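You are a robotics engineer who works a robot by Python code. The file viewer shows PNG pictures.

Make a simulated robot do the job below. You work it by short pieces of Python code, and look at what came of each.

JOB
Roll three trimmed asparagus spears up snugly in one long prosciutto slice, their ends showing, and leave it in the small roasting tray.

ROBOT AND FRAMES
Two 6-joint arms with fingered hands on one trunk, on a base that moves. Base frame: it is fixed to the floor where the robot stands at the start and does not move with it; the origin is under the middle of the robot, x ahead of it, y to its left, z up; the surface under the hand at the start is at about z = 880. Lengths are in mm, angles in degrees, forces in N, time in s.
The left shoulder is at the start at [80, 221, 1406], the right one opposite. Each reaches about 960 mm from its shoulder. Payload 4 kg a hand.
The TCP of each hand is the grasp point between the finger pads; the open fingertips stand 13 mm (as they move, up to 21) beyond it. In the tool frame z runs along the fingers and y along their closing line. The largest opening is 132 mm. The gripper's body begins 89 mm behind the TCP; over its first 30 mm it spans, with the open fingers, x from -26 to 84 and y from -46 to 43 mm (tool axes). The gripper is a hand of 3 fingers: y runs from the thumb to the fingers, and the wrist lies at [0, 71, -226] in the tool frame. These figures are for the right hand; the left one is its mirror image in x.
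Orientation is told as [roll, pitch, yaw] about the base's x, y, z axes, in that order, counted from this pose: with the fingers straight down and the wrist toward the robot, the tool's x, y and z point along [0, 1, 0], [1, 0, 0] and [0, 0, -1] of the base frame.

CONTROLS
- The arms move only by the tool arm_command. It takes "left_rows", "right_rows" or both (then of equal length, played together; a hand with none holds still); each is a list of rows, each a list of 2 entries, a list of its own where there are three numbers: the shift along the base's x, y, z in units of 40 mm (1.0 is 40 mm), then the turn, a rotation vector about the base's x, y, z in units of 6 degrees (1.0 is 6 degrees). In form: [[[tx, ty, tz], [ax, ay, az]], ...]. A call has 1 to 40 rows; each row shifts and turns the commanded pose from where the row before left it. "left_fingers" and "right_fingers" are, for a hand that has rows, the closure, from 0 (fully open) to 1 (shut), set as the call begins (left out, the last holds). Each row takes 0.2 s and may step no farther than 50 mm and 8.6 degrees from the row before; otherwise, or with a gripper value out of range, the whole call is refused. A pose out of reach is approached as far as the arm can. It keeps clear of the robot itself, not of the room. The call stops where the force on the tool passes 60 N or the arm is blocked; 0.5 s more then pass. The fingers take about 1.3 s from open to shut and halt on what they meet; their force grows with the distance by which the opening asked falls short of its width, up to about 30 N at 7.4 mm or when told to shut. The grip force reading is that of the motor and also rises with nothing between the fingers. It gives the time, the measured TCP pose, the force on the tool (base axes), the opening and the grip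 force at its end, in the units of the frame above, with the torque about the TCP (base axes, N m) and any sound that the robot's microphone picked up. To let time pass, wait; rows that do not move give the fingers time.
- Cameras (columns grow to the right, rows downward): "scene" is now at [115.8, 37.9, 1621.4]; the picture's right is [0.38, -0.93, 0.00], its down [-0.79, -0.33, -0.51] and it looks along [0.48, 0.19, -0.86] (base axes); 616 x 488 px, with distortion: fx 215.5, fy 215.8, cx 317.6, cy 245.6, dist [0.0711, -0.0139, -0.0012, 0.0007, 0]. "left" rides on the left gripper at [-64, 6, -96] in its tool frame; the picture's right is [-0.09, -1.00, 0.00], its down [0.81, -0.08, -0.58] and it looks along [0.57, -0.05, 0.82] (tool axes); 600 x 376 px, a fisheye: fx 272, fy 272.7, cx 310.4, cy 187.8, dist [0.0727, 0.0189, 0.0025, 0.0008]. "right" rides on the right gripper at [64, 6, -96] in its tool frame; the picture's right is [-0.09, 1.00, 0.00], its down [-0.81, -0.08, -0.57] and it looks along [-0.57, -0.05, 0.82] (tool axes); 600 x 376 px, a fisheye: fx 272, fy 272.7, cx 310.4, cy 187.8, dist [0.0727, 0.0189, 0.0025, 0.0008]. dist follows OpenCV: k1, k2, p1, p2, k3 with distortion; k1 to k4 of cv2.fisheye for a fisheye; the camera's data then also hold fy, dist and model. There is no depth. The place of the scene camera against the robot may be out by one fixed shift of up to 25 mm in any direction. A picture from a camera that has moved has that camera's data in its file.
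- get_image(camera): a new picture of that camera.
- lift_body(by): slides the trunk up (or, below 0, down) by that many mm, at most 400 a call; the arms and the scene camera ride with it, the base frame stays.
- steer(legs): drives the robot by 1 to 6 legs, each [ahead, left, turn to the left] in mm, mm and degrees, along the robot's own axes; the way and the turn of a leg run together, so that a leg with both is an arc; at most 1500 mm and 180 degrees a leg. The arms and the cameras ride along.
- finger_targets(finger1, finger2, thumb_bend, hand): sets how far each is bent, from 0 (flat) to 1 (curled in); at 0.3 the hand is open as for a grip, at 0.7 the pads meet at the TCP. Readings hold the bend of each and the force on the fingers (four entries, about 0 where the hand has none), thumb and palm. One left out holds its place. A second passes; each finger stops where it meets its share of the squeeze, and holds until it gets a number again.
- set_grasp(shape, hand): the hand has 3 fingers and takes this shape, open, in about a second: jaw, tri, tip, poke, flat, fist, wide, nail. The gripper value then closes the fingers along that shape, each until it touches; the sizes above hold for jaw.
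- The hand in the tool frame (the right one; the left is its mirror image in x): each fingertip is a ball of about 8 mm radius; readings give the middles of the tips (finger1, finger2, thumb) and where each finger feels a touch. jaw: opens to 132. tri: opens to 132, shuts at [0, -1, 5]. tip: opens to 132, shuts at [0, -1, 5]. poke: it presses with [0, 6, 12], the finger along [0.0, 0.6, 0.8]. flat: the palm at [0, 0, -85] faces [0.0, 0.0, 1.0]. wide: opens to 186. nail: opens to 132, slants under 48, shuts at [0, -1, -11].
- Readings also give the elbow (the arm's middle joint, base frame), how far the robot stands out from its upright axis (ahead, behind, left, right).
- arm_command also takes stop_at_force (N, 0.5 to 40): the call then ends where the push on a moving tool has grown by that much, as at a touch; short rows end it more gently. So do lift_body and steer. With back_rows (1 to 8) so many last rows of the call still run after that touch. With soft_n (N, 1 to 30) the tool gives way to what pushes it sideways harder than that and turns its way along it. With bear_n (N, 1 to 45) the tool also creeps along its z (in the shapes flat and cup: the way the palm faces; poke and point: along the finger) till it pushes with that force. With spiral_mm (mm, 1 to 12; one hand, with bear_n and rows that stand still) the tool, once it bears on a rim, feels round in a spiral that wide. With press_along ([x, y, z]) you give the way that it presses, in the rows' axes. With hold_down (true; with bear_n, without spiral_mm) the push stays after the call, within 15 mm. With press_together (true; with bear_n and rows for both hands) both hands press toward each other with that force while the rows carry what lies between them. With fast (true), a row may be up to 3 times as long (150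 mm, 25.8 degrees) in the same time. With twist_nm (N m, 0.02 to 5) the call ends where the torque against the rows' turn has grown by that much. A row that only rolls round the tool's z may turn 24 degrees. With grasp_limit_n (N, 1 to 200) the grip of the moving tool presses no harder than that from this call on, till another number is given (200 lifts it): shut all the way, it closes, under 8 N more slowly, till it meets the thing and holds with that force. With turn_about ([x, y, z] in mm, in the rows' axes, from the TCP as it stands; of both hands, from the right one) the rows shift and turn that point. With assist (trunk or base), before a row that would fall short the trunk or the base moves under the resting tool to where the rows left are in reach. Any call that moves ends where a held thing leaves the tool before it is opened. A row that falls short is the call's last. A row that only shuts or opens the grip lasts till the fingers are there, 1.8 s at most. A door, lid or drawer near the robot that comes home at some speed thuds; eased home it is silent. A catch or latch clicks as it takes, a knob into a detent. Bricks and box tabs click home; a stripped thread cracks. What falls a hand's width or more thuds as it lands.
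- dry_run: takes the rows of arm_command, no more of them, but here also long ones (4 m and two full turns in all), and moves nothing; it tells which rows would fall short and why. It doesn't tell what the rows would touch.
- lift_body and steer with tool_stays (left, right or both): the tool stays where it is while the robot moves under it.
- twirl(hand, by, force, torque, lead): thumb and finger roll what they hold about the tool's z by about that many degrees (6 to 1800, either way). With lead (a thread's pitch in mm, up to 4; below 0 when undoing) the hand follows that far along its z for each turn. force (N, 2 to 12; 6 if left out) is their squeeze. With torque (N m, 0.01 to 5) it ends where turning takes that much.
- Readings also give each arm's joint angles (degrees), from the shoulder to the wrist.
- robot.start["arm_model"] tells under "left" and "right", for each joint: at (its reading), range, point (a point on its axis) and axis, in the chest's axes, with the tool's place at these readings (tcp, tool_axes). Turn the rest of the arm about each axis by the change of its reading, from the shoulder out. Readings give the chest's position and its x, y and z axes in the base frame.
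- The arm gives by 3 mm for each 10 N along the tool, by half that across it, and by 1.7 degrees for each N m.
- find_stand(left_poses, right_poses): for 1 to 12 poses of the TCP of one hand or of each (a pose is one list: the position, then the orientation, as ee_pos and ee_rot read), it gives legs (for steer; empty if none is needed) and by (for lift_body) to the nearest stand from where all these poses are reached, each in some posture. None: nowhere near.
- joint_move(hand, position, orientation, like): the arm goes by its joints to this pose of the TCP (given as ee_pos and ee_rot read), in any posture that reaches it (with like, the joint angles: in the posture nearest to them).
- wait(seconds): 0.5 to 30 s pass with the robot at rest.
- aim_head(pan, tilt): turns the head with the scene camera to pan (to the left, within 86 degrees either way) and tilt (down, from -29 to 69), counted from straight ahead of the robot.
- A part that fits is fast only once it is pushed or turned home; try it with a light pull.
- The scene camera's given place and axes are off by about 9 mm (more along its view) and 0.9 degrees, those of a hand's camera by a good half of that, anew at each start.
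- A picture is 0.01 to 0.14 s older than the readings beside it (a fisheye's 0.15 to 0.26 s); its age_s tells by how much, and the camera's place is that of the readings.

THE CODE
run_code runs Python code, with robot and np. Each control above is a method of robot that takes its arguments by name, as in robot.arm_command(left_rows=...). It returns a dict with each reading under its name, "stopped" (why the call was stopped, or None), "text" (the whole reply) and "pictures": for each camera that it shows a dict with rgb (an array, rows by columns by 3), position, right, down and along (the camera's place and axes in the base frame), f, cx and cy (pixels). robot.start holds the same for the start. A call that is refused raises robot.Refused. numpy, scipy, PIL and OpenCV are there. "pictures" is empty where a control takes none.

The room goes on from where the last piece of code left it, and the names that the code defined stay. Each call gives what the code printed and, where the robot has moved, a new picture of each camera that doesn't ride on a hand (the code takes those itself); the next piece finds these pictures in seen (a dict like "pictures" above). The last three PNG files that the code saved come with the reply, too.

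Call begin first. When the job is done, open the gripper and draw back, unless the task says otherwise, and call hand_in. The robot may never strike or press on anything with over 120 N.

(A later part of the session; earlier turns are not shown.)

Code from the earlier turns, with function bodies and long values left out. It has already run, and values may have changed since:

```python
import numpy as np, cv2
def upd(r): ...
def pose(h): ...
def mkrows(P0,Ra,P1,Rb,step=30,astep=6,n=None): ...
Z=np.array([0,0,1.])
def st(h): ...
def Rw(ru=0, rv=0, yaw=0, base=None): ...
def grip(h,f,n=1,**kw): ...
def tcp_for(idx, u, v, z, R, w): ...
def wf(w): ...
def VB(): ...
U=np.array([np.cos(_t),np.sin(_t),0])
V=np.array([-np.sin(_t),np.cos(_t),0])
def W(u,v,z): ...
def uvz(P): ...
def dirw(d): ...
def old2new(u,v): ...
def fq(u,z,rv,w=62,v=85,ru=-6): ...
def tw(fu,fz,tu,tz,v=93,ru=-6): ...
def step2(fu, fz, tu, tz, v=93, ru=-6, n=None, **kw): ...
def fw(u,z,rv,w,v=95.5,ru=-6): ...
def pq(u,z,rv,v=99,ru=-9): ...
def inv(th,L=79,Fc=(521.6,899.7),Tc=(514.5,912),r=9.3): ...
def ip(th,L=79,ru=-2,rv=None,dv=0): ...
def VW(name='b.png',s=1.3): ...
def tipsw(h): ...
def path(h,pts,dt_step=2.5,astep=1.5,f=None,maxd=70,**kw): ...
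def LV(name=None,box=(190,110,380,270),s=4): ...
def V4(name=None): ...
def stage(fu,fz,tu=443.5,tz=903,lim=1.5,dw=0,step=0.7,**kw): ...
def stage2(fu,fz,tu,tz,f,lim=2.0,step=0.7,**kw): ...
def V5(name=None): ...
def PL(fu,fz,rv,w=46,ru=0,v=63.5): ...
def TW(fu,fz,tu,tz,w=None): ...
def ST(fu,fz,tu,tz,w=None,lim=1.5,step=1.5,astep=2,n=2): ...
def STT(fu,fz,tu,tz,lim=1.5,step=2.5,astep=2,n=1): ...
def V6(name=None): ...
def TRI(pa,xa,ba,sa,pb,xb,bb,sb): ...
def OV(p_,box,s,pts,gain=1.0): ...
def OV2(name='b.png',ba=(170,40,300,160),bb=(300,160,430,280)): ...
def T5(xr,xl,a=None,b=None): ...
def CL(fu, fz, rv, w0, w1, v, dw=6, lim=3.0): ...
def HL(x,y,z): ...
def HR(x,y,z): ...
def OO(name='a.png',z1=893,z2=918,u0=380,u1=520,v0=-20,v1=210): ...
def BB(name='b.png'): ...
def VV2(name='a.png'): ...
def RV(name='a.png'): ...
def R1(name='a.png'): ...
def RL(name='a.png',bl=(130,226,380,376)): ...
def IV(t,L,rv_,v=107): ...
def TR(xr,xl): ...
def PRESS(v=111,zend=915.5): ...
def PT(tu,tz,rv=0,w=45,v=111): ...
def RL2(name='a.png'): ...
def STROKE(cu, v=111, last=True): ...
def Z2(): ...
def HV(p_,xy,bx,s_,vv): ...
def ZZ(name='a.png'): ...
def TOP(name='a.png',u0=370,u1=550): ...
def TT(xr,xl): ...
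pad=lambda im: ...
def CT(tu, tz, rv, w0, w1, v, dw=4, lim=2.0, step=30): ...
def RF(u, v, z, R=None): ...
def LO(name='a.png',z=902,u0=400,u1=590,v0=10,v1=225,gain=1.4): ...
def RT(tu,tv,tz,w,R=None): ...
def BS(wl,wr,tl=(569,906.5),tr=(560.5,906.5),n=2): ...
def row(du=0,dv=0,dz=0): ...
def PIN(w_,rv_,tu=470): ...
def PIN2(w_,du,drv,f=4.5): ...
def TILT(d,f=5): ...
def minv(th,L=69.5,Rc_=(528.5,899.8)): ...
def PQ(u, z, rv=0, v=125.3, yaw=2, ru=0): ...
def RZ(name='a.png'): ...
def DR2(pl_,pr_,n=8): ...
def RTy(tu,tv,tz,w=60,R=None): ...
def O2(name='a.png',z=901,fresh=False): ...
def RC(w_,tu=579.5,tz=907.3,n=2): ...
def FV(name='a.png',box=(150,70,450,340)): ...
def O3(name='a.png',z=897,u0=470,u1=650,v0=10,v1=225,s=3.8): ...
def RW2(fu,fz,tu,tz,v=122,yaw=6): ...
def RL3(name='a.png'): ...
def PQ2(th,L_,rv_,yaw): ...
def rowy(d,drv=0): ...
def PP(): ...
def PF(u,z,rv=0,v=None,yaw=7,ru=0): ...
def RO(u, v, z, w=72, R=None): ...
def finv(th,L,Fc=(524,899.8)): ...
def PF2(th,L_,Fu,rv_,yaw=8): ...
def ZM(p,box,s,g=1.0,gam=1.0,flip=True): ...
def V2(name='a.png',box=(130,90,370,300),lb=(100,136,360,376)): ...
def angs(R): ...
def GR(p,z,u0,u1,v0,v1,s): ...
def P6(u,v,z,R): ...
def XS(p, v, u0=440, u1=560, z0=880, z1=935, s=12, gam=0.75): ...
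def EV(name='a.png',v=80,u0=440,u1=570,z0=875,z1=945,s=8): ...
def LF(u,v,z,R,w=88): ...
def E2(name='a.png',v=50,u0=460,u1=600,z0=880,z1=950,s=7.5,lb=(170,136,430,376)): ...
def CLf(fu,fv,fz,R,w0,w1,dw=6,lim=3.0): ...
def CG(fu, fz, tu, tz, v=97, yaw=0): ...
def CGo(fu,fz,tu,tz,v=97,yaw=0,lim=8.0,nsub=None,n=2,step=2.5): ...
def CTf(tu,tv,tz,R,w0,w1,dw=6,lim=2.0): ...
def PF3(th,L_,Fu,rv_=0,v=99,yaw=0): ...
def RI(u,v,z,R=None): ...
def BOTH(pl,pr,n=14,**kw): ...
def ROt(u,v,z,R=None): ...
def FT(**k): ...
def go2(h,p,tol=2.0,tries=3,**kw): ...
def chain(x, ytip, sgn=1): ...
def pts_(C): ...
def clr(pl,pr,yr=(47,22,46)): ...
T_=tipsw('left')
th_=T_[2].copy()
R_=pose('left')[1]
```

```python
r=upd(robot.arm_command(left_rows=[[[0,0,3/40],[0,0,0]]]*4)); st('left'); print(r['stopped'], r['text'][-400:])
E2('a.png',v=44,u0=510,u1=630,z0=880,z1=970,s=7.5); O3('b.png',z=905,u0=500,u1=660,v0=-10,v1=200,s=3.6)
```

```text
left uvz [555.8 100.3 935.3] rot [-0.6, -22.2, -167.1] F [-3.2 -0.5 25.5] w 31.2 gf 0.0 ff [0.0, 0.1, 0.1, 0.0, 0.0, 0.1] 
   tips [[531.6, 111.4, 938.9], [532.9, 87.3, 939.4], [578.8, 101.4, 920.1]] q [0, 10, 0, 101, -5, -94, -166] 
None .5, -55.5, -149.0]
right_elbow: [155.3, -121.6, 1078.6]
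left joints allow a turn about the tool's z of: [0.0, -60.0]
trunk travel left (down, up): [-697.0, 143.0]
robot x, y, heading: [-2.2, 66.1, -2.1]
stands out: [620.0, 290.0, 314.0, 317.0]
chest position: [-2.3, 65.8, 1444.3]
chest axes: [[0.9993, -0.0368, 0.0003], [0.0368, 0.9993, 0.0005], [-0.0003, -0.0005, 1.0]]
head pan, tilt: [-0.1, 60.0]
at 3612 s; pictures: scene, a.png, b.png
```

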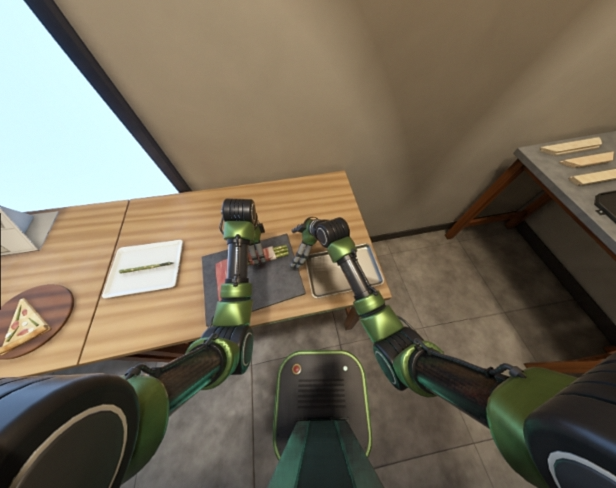

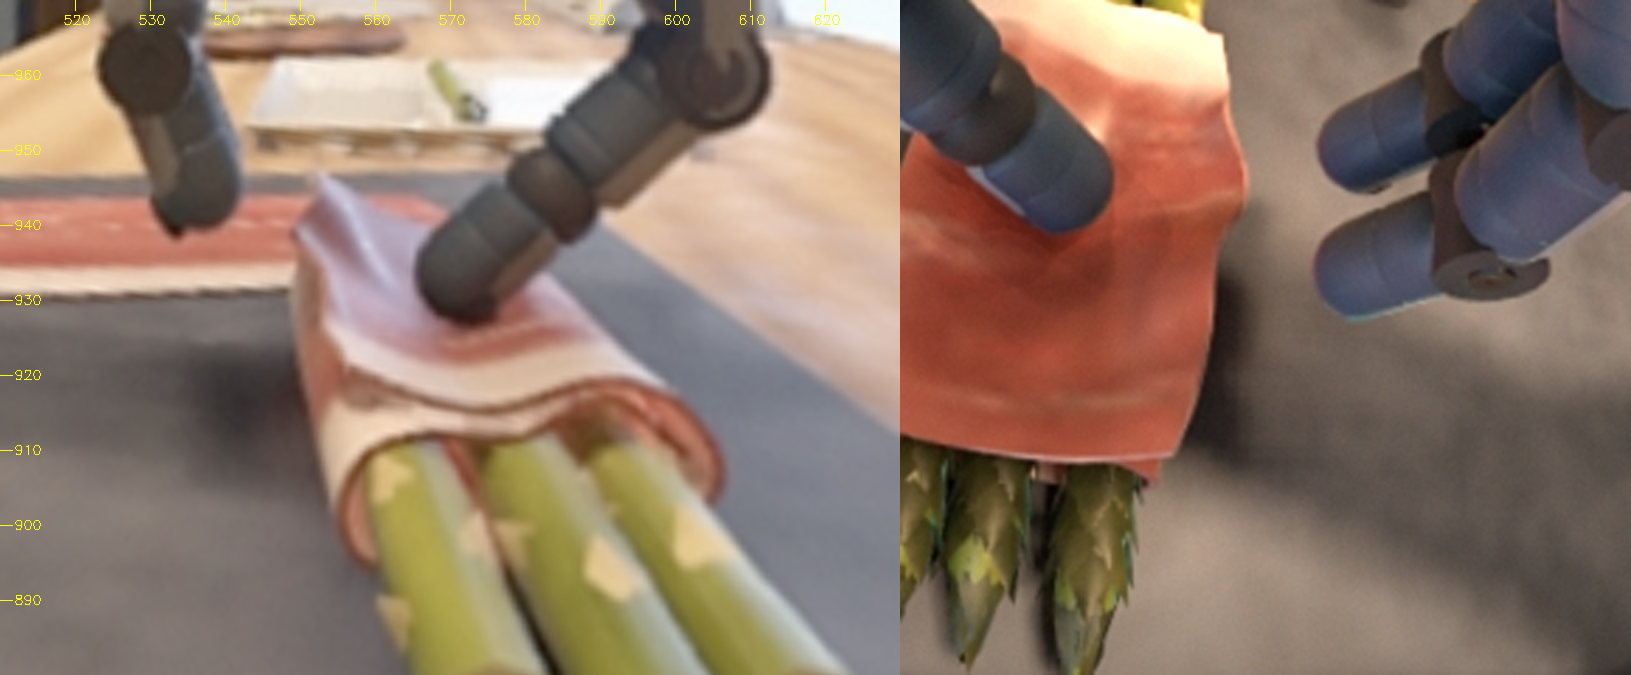

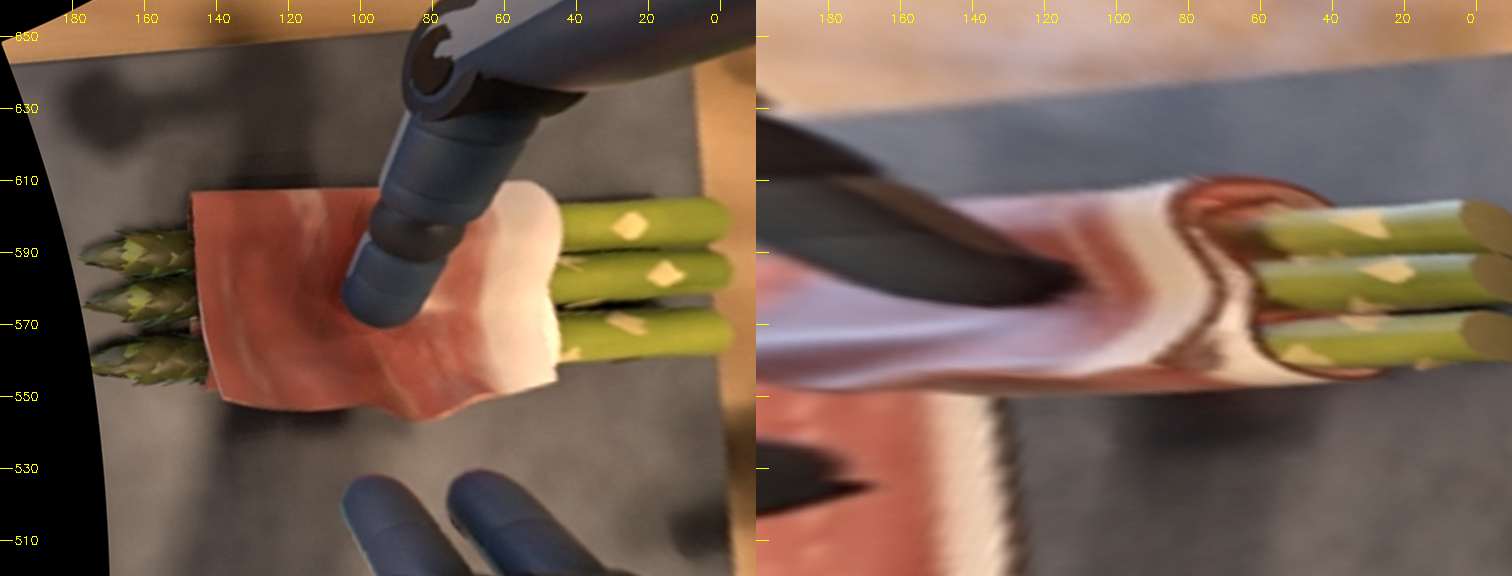

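```python
for i in range(8):
    r=upd(robot.arm_command(left_rows=[[[0,0,2/40],[0,0,0]]]*2)); st('left')
    if r['left_ft_force'][2]<4: break
E2('a.png',v=44,u0=510,u1=630,z0=880,z1=970,s=7.5); O3('b.png',z=905,u0=500,u1=660,v0=-10,v1=200,s=3.6)
```

```text
left uvz [555.9  99.9 934.2] rot [-0.6, -22.7, -167.3] F [-1.2  0.3 16.7] w 30.1 gf 0.1 ff [0.0, 0.0, 0.1, 0.0, 0.1, 0.1] 
   tips [[531.8, 111.2, 938.0], [533.0, 87.1, 938.5], [578.5, 100.6, 919.5]] q [0, 10, 0, 101, -5, -94, -166] 
left uvz [555.5 100.4 933.9] rot [-0.7, -23.0, -167.3] F [0.5 0.  7.6] w 30.4 gf 0.1 ff [0.0, 0.0, 0.0, 0.0, 0.0, 0.0] 
   tips [[531.4, 111.7, 937.8], [532.6, 87.6, 938.3], [578.0, 101.1, 919.0]] q [0, 10, 0, 101, -5, -95, -166] 
left uvz [554.8 100.1 934.3] rot [-0.6, -23.5, -167.4] F [ 1.2 -0.2  0.2] w 30.4 gf 0.1 ff [0.1, 0.0, 0.0, 0.0, 0.0, 0.0] 
   tips [[530.8, 111.4, 938.4], [532.0, 87.3, 938.9], [577.4, 100.5, 920.7]] q [0, 10, 0, 101, -5, -95, -167]
at 3616 s; pictures: scene, a.png, b.png
```

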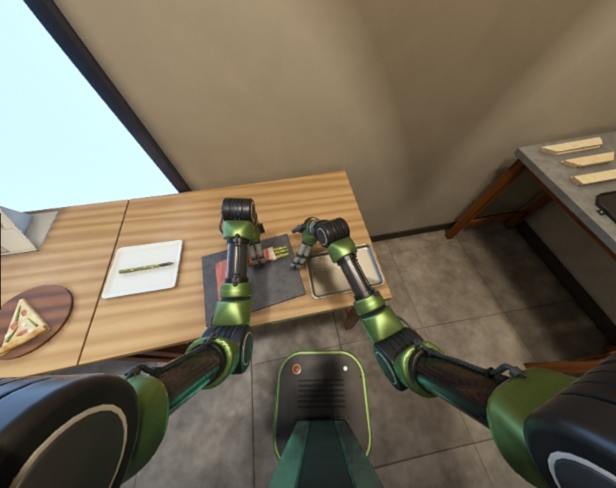

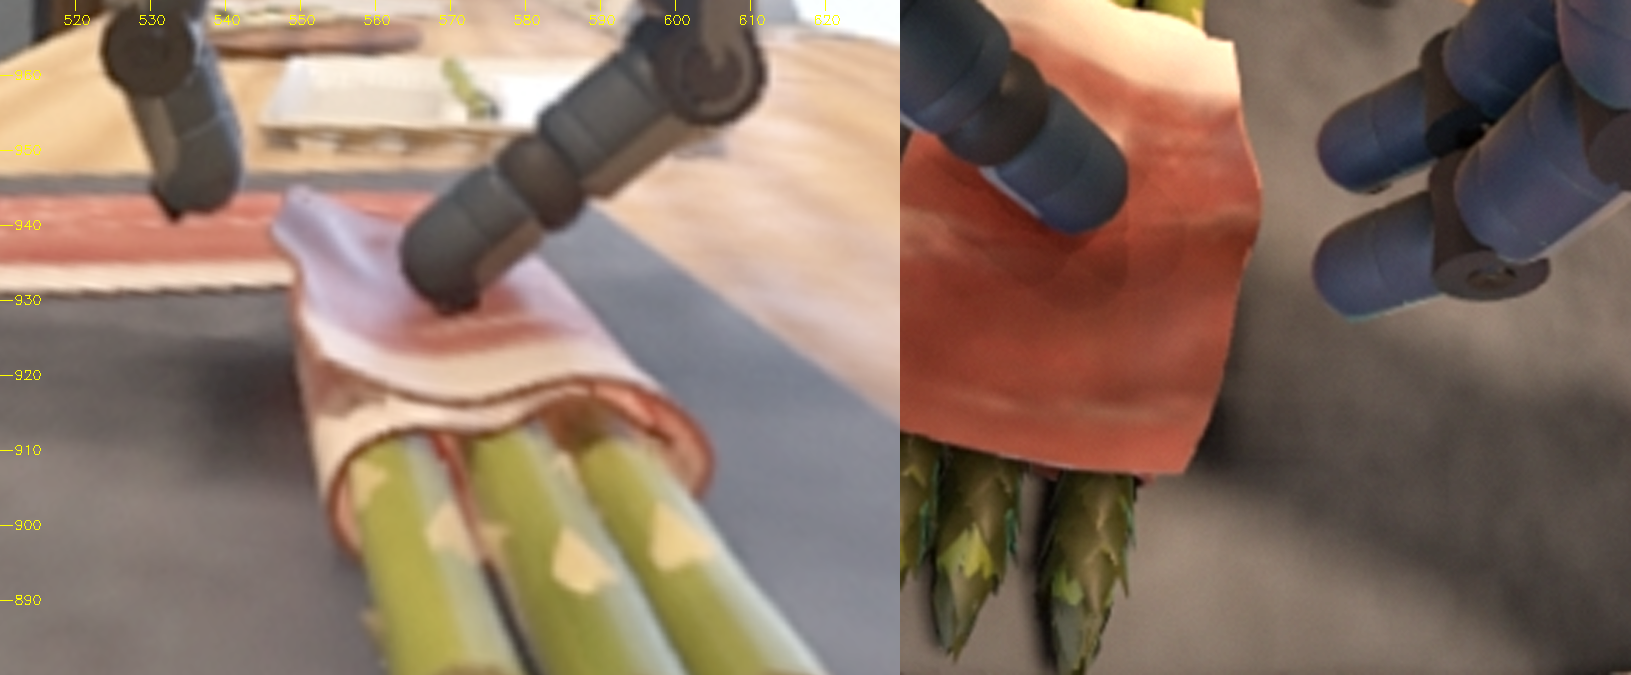

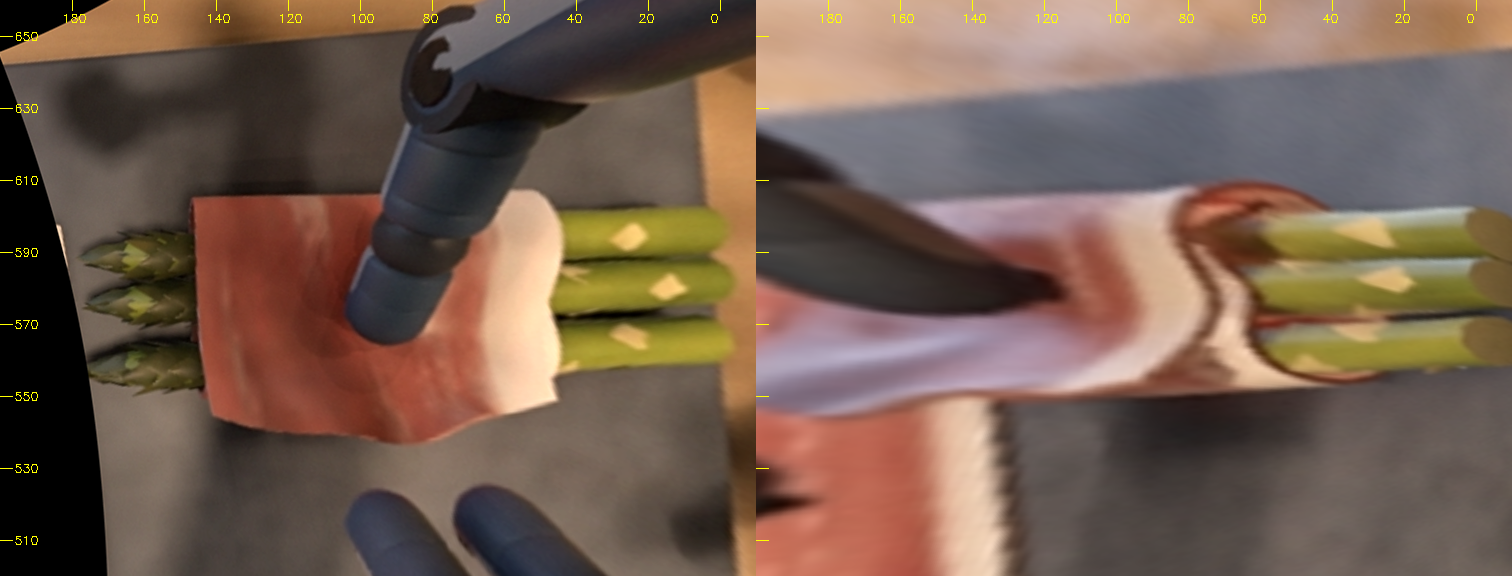

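```python
c=uvz(pose('left')[0])
r=path('left',[(c[0],c[1],c[2]+18,pose('left')[1])],dt_step=3)
R6=Rw(0,6,2)
r=path('left',[(575,96,955,R6)],dt_step=4,astep=3)
r=grip('left',wf(88),n=4); st('left')
p=LF(563,95,936,R6); print(np.round(p[:3],1))
r=path('left',[p],dt_step=4,astep=3)
E2('a.png',v=44,u0=510,u1=630,z0=880,z1=970,s=7.5,lb=(200,100,500,376)); O3('b.png',z=905,u0=500,u1=660,v0=-10,v1=200,s=3.6)
```

```text
left uvz [554.8 100.2 952.6] rot [-0.6, -23.5, -167.4] F [-0.4 -0.1 -0.6] w 30.7 gf 0.0 ff [0.1, 0.0, 0.0, 0.0, 0.1, 0.1] 
   tips [[530.8, 111.5, 956.7], [532.0, 87.4, 957.2], [575.3, 101.4, 939.5]] q [0, 11, 0, 103, -5, -98, -167] 
left uvz [574.   95.3 956.4] rot [0.3, -6.1, -167.5] F [ 0.2  0.6 -0.1] w 30.8 gf 0.0 ff [0.1, 0.1, 0.0, 0.0, 0.1, 0.0] 
   tips [[549.8, 106.5, 953.0], [550.8, 82.4, 954.1], [597.4, 96.5, 950.1]] q [-2, 4, 0, 112, -9, -83, -165] 
left uvz [573.9  95.4 956.4] rot [0.3, -6.1, -167.5] F [ 0.1 -0.4 -0.1] w 89.1 gf 0.1 ff [0.0, 0.1, 0.0, 0.0, 0.0, 0.0] 
   tips [[521.4, 106.0, 955.9], [522.2, 81.1, 956.0], [626.3, 96.7, 945.6]] q [-2, 4, 0, 112, -9, -83, -165] 
[615.4  96.8 935.5]
left uvz [616.7  97.7 934.1] rot [-0.1, -6.1, -167.4] F [-0.2 -0.5 -0.3] w 89.1 gf 0.0 ff [0.1, 0.1, 0.1, 0.0, 0.0, 0.0] 
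   tips [[564.3, 108.3, 933.6], [565.1, 83.4, 933.6], [669.1, 99.1, 923.3]] q [-1, 9, 0, 102, -9, -78, -165]
at 3625 s; pictures: scene, a.png, b.png
```

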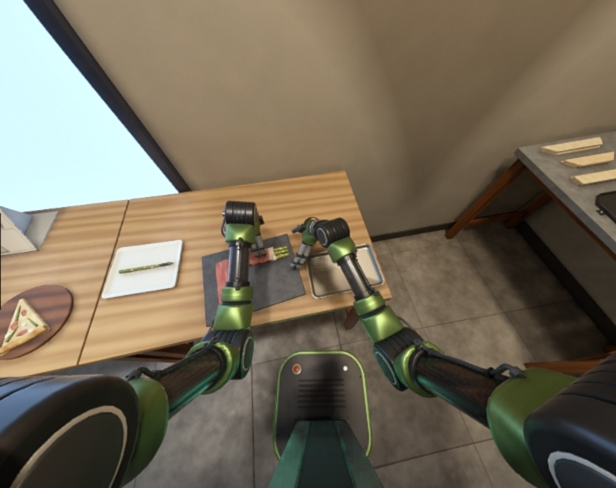

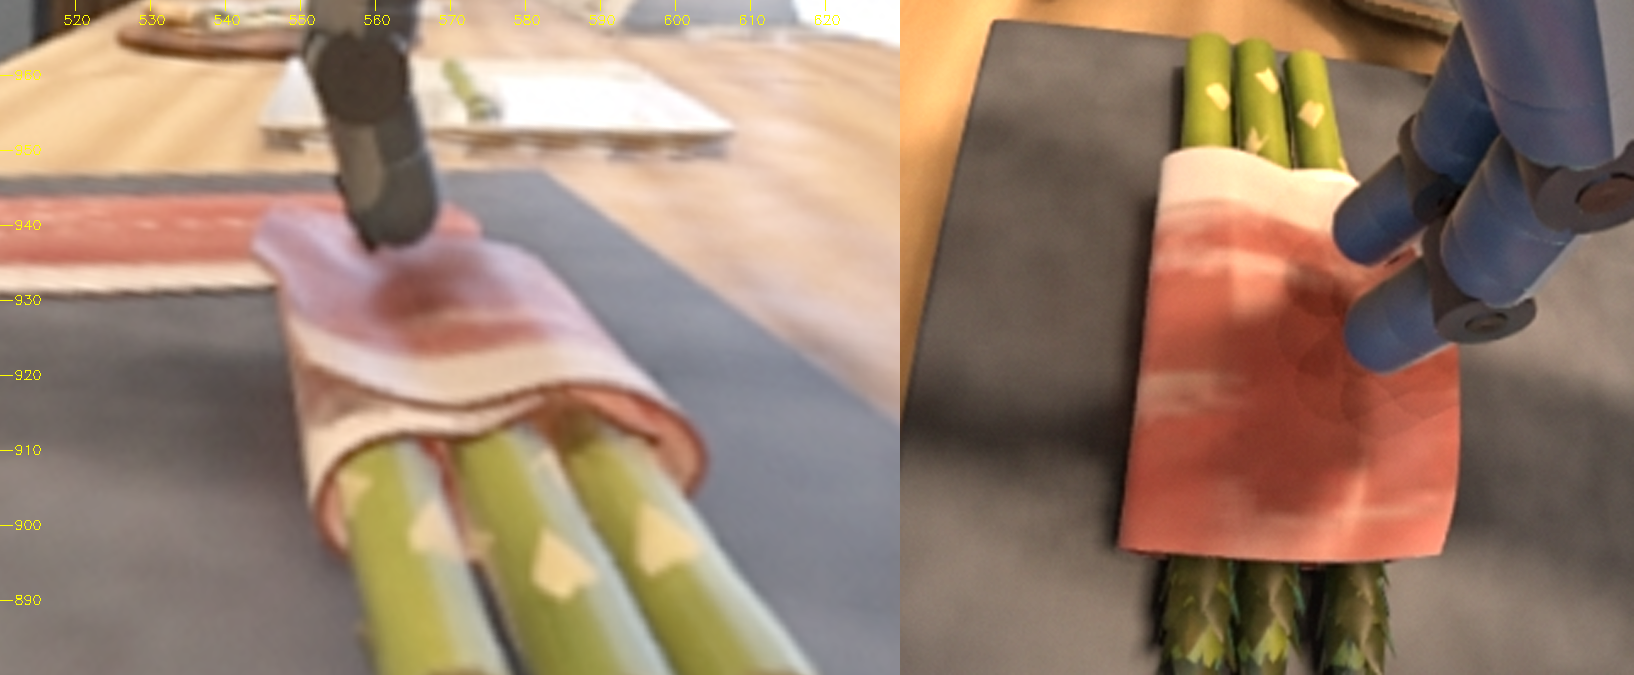

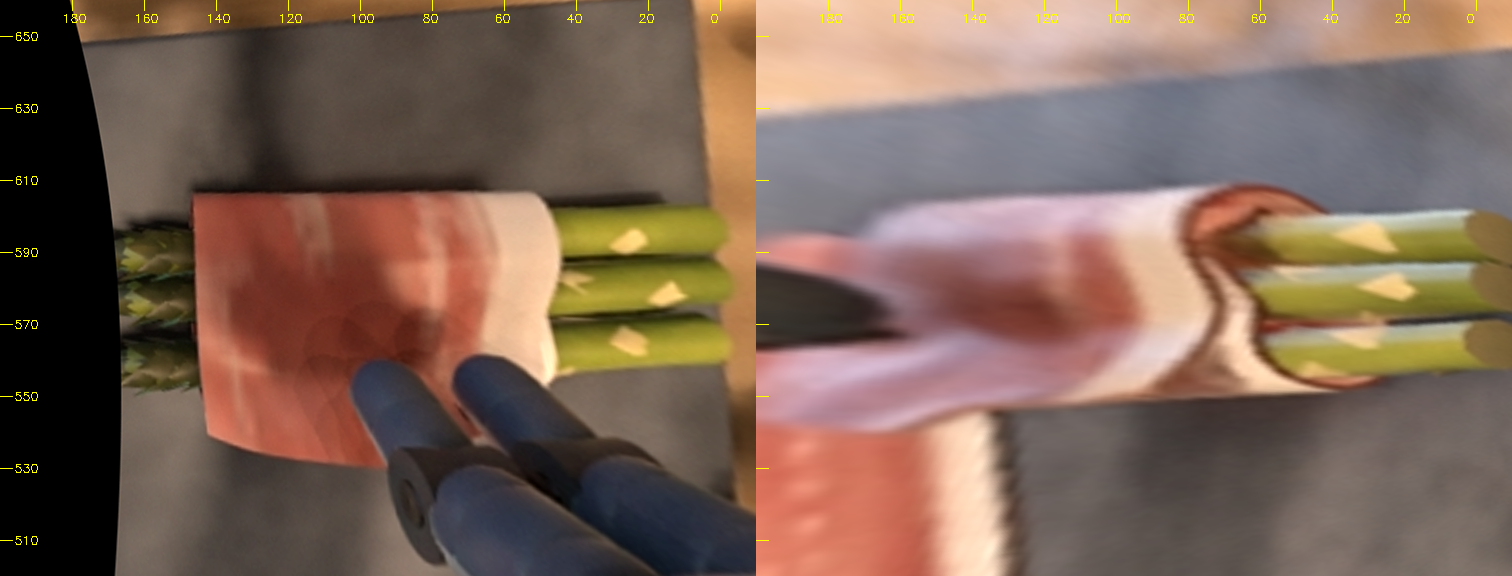

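```python
r=path('left',[LF(564,95,919,R6)],dt_step=1.5,stop_at_force=2.5); print(r['stopped'])
z0=tipsw('left')[:2,2].mean(); print(z0)
E2('a.png',v=44,u0=520,u1=640,z0=880,z1=970,s=7.5,lb=(200,100,500,376))
```

```text
left uvz [615.3  95.  921.3] rot [-0.1, -6.1, -167.4] F [-0.1 -0.4  0.4] w 89.2 gf 0.1 ff [0.0, 0.0, 0.1, 0.1, 0.0, 0.1] 
   tips [[562.8, 105.6, 920.8], [564.3, 81.3, 921.5], [667.7, 96.4, 910.5]] q [-1, 8, 0, 100, -9, -76, -165] 
None
921.1498930487887
at 3628 s; pictures: scene, a.png
```

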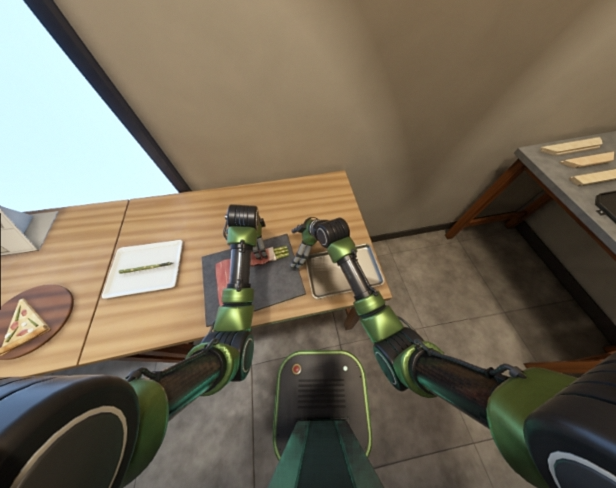

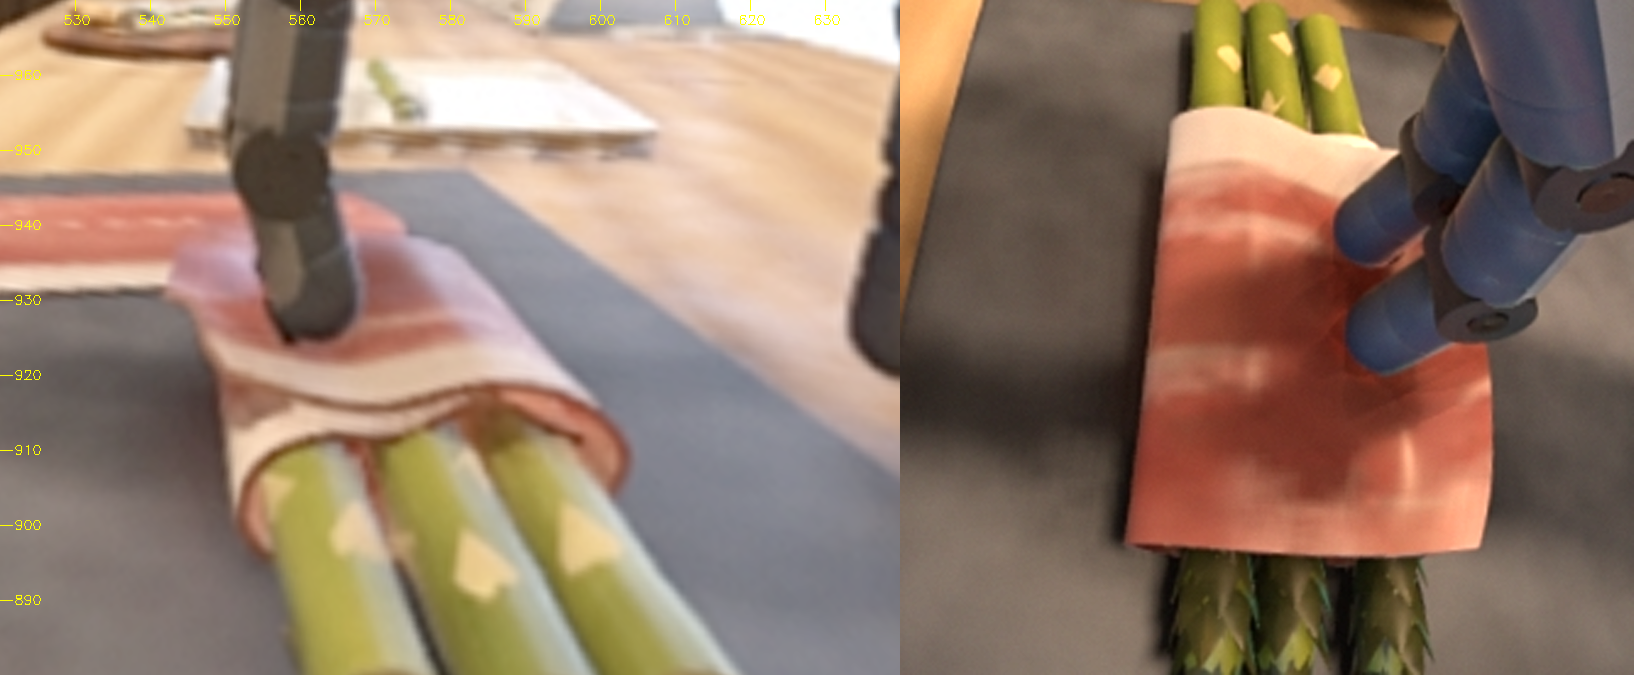

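```python
def REL(h,du,dv,dz,n,**kw):
    d=(du*U+dv*V+dz*Z)/n/40
    r=upd(robot.arm_command(**{h+'_rows':[[[float(x) for x in d],[0,0,0]]]*n},**kw)); st(h)
    if r['stopped']: print(r['stopped'])
    return r
r=REL('left',0,0,-1.5,2)
if r['left_ft_force'][2]<6:
    r=REL('left',11,0.3,0,6)
    if r['left_ft_force'][2]<7: r=REL('left',11,0.3,0,6)
E2('a.png',v=44,u0=520,u1=640,z0=880,z1=970,s=7.5,lb=(200,100,500,376))
```

```text
left uvz [616.2  96.6 918.7] rot [-0.2, -6.2, -167.4] F [0.2 0.6 1.8] w 88.4 gf 0.0 ff [0.0, 0.1, 0.1, 0.0, 0.0, 0.0] 
   tips [[562.6, 106.2, 919.8], [565.2, 82.9, 918.9], [668.6, 98.0, 907.8]] q [-1, 8, 0, 100, -9, -76, -165] 
left uvz [627.9  97.7 919.1] rot [-0.2, -6.3, -167.4] F [-0.3  0.1  3.7] w 89.4 gf 0.1 ff [0.0, 0.0, 0.0, 0.1, 0.1, 0.0] 
   tips [[575.1, 108.1, 920.0], [576.9, 84.0, 919.4], [680.3, 99.1, 908.1]] q [0, 10, 0, 98, -9, -75, -165] 
left uvz [638.3  97.5 919.2] rot [-0.3, -6.3, -167.4] F [0.5 0.6 1.8] w 89.4 gf 0.0 ff [0.1, 0.0, 0.0, 0.0, 0.0, 0.0] 
   tips [[585.1, 107.9, 920.2], [585.3, 84.0, 919.9], [690.7, 98.9, 908.2]] q [0, 12, 0, 96, -9, -75, -165]
at 3633 s; pictures: scene, a.png
```

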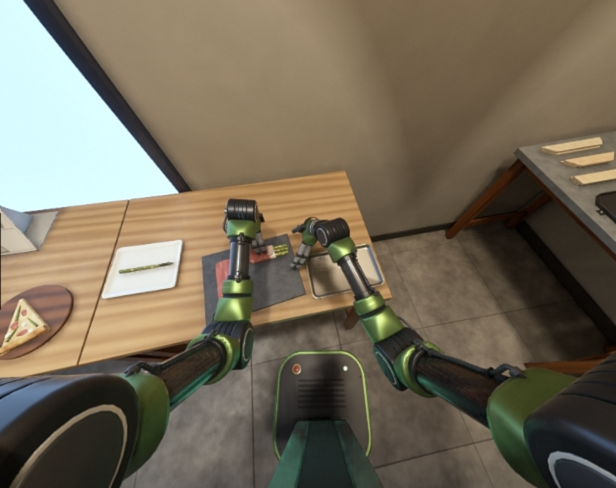

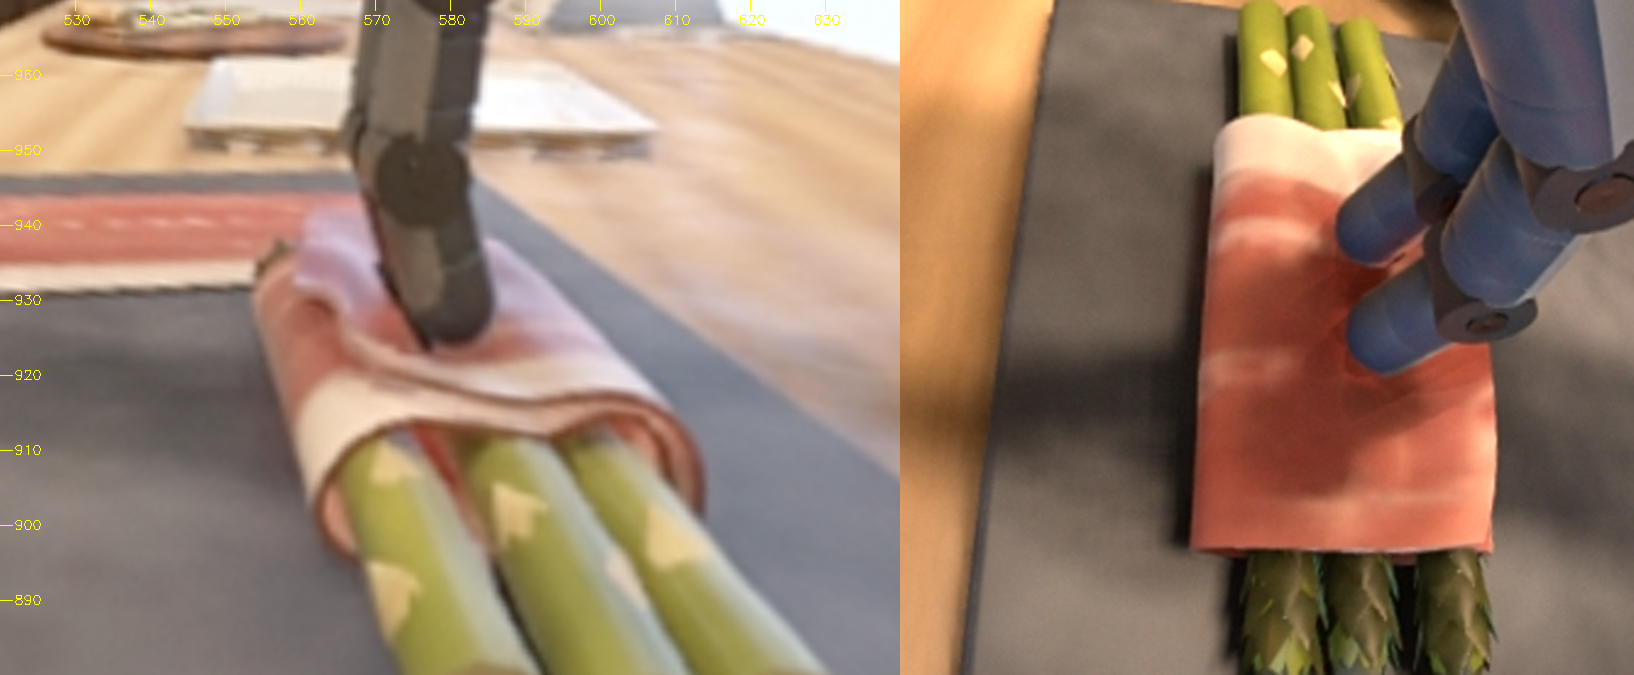

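```python
r=REL('left',0,0,9,3)
r=REL('left',-9,0,0,3)
r=REL('left',0,0,-8,8,stop_at_force=2.5)
print(np.round(tipsw('left')[:2].mean(0),1))
E2('a.png',v=44,u0=520,u1=640,z0=880,z1=970,s=7.5,lb=(200,100,500,376)); O3('b.png',z=891,u0=520,u1=680,v0=-10,v1=200,s=3.6)
```

```text
left uvz [638.3  97.7 926.8] rot [-0.2, -6.1, -167.3] F [-0.2  0.   0.6] w 89.2 gf 0.1 ff [0.1, 0.1, 0.0, 0.1, 0.0, 0.0] 
   tips [[586.1, 107.8, 927.5], [586.6, 84.1, 927.1], [690.7, 99.2, 916.0]] q [0, 12, 0, 97, -9, -76, -166] 
left uvz [629.4  97.5 927.1] rot [-0.2, -6.0, -167.3] F [-0.5  0.3  1.2] w 89.2 gf 0.0 ff [0.0, 0.0, 0.1, 0.0, 0.1, 0.1] 
   tips [[577.3, 107.6, 927.8], [577.7, 83.9, 927.3], [681.8, 99.0, 916.4]] q [0, 10, 0, 99, -9, -76, -165] 
left uvz [630.7  97.8 919.1] rot [-0.2, -6.1, -167.3] F [-0.3 -0.5  0. ] w 89.1 gf 0.1 ff [0.0, 0.0, 0.0, 0.1, 0.1, 0.1] 
   tips [[577.1, 108.6, 919.6], [579.0, 84.2, 919.4], [683.1, 99.3, 908.3]] q [0, 10, 0, 98, -9, -75, -165] 
[578.   96.4 919.5]
at 3638 s; pictures: scene, a.png, b.png
```

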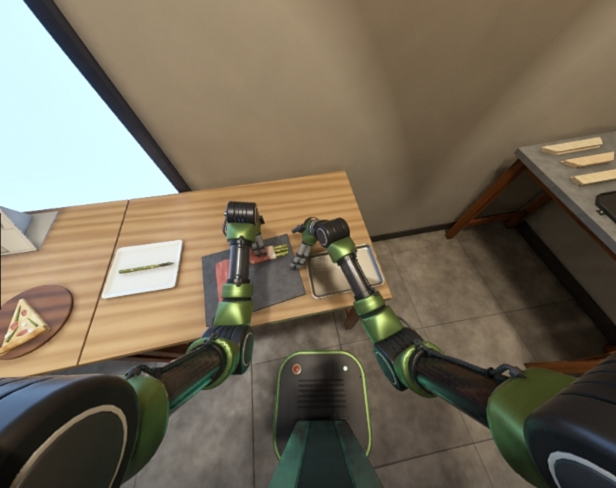

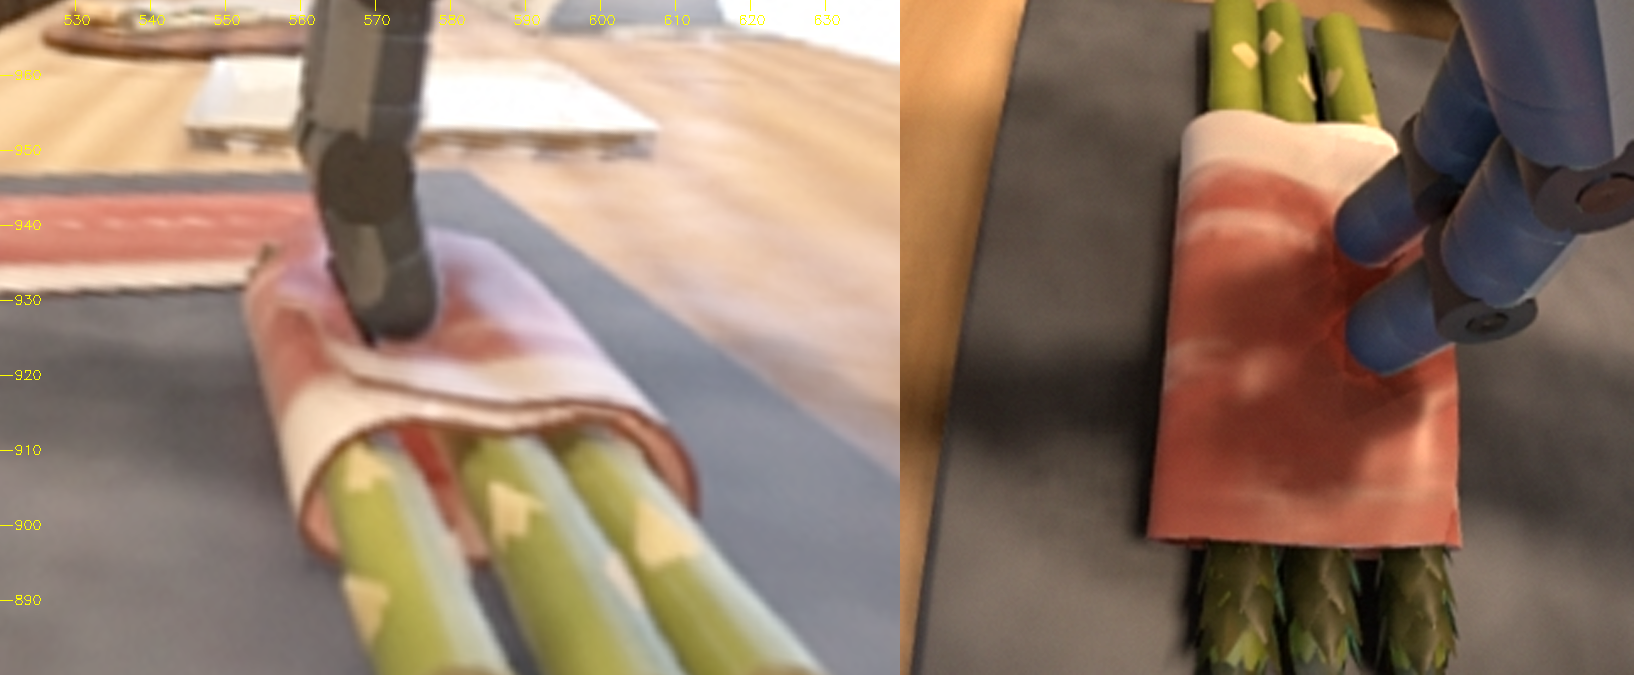

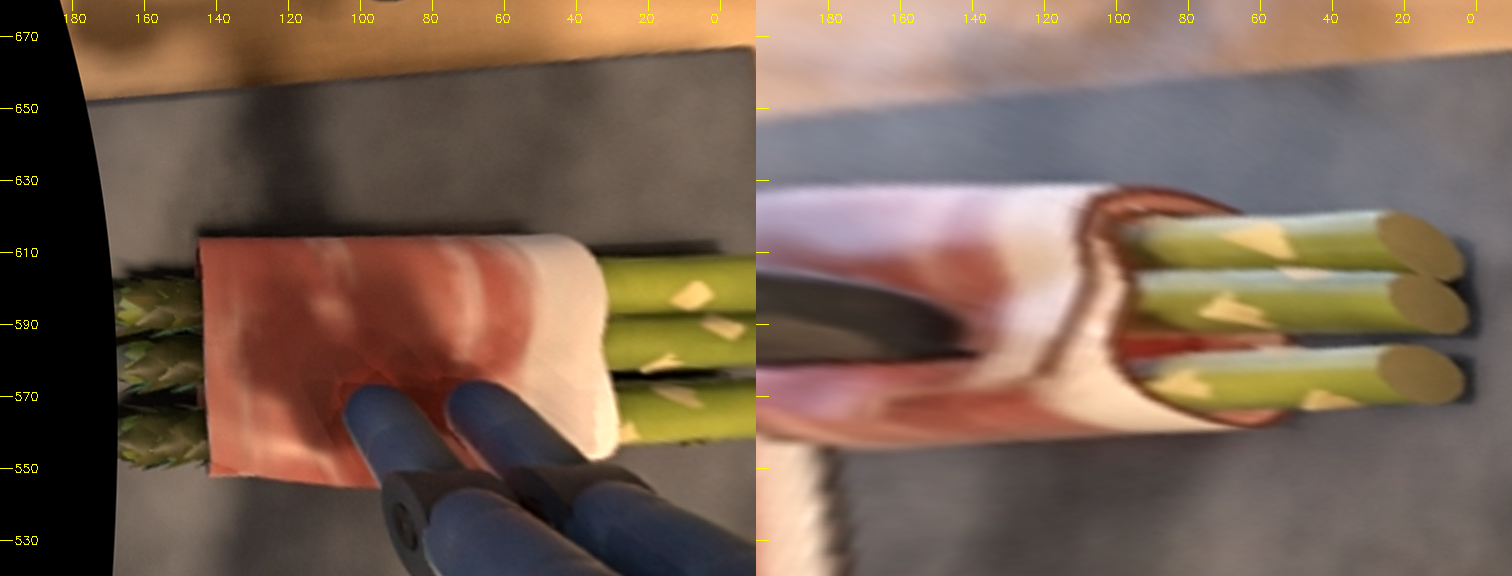

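```python
r=REL('left',0,0,-0.8,1)
r=REL('left',12,0.3,0,6)
if r['left_ft_force'][2]<7: r=REL('left',12,0.3,0,6)
E2('a.png',v=44,u0=530,u1=650,z0=880,z1=970,s=7.5,lb=(200,100,500,376))
```

```text
left uvz [630.6  97.4 918.6] rot [-0.2, -6.1, -167.3] F [ 0.1 -0.8  1. ] w 89.0 gf 0.1 ff [0.0, 0.0, 0.1, 0.1, 0.1, 0.0] 
   tips [[578.2, 106.8, 919.0], [578.9, 83.8, 918.9], [683.0, 98.9, 907.8]] q [0, 10, 0, 98, -9, -75, -165] 
left uvz [641.2  97.3 918.1] rot [-0.2, -6.3, -167.5] F [-1.   1.2  2.7] w 88.6 gf 0.2 ff [0.1, 0.0, 0.0, 0.0, 0.0, 0.1] 
   tips [[588.8, 106.9, 918.6], [589.4, 83.9, 918.6], [693.6, 98.7, 907.1]] q [0, 12, 0, 95, -9, -75, -166] 
left uvz [653.6  97.5 918.7] rot [-0.2, -6.4, -167.4] F [-1.1  1.6  3.6] w 89.1 gf 0.1 ff [0.1, 0.0, 0.0, 0.0, 0.1, 0.0] 
   tips [[601.3, 107.0, 919.3], [601.9, 84.0, 919.3], [706.0, 98.9, 907.6]] q [0, 14, 0, 93, -8, -74, -166]
at 3643 s; pictures: scene, a.png
```

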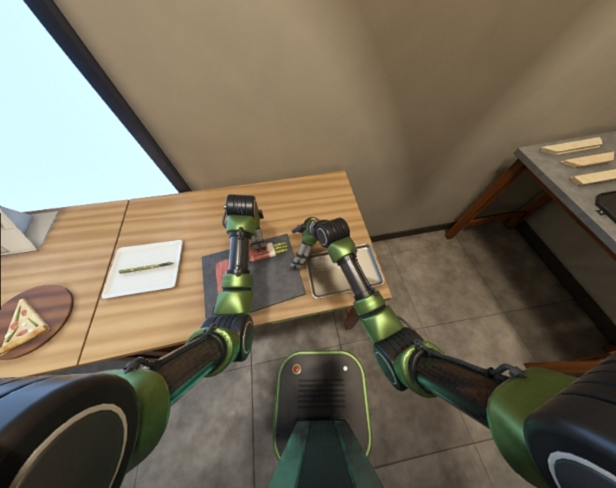

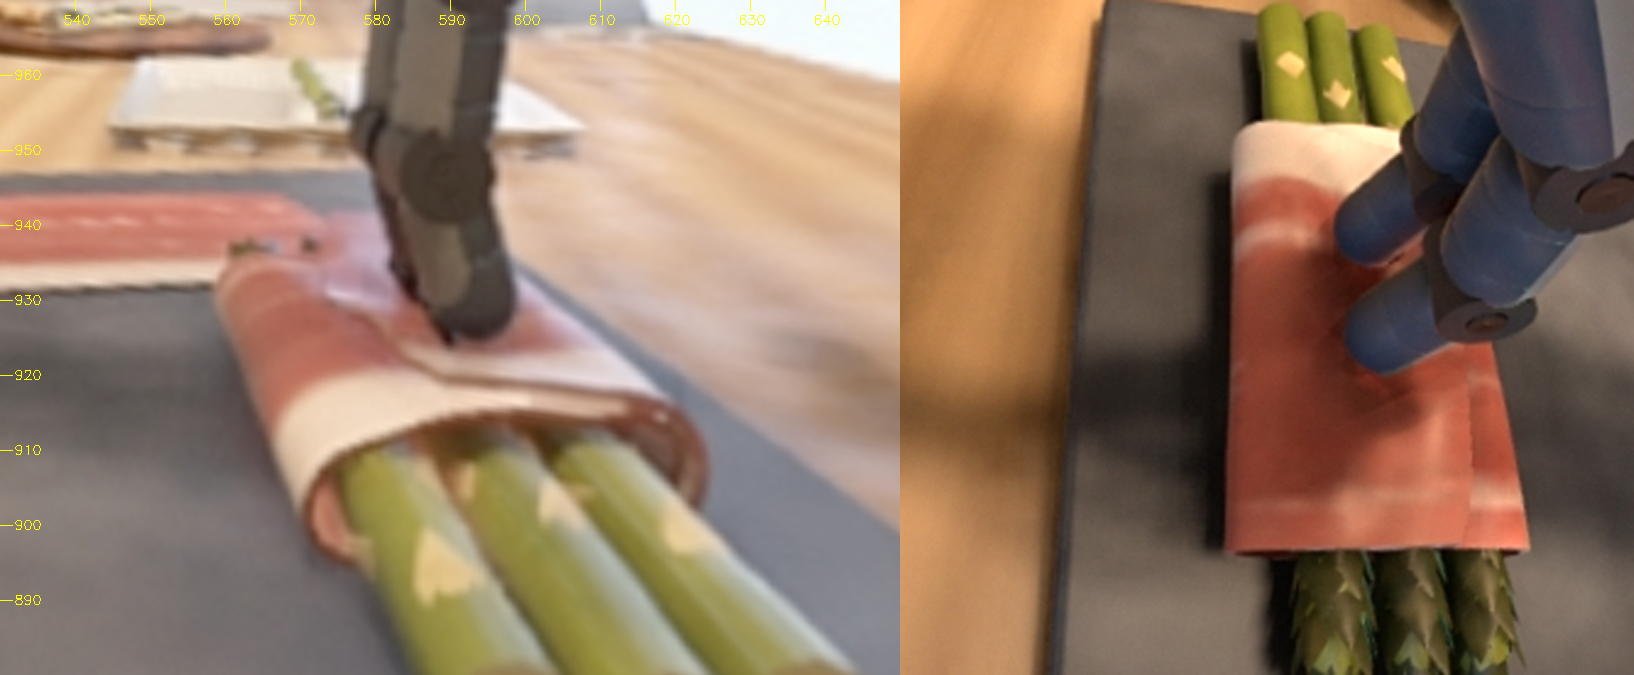

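```python
r=REL('left',0,0,12,4)
r=REL('left',0,0,15,3)
R1=Rw(0,0.5,2)
r=grip('left',wf(70),n=3)
r=path('left',[(598,86,945,R1)],dt_step=4,astep=2)
E2('a.png',v=44,u0=530,u1=660,z0=880,z1=970,s=7,lb=(160,100,460,376)); O3('b.png',z=901,u0=520,u1=680,v0=-20,v1=190,s=3.6)
```

```text
left uvz [653.6  97.7 931.5] rot [-0.2, -6.1, -167.4] F [-0.2  0.2 -0.5] w 89.8 gf 0.0 ff [0.0, 0.1, 0.0, 0.0, 0.0, 0.0] 
   tips [[601.8, 108.1, 931.1], [601.9, 84.2, 931.8], [706.1, 99.1, 920.7]] q [0, 14, 0, 94, -8, -76, -166] 
left uvz [652.6  97.9 945.2] rot [-0.2, -6.0, -167.4] F [-0.4 -0.8  0. ] w 89.8 gf 0.1 ff [0.1, 0.1, 0.1, 0.1, 0.1, 0.1] 
   tips [[600.7, 108.3, 944.7], [600.8, 84.4, 945.4], [705.0, 99.3, 934.5]] q [0, 15, 0, 96, -8, -78, -166] 
left uvz [599.2  85.2 945.7] rot [0.1, -0.2, -167.5] F [ 0.1 -0.4  0.2] w 70.1 gf 0.1 ff [0.0, 0.0, 0.0, 0.0, 0.0, 0.0] 
   tips [[555.5, 96.0, 940.5], [555.9, 71.6, 941.2], [643.0, 86.7, 940.5]] q [-4, 4, 0, 109, -12, -75, -162]
at 3651 s; pictures: scene, a.png, b.png
```

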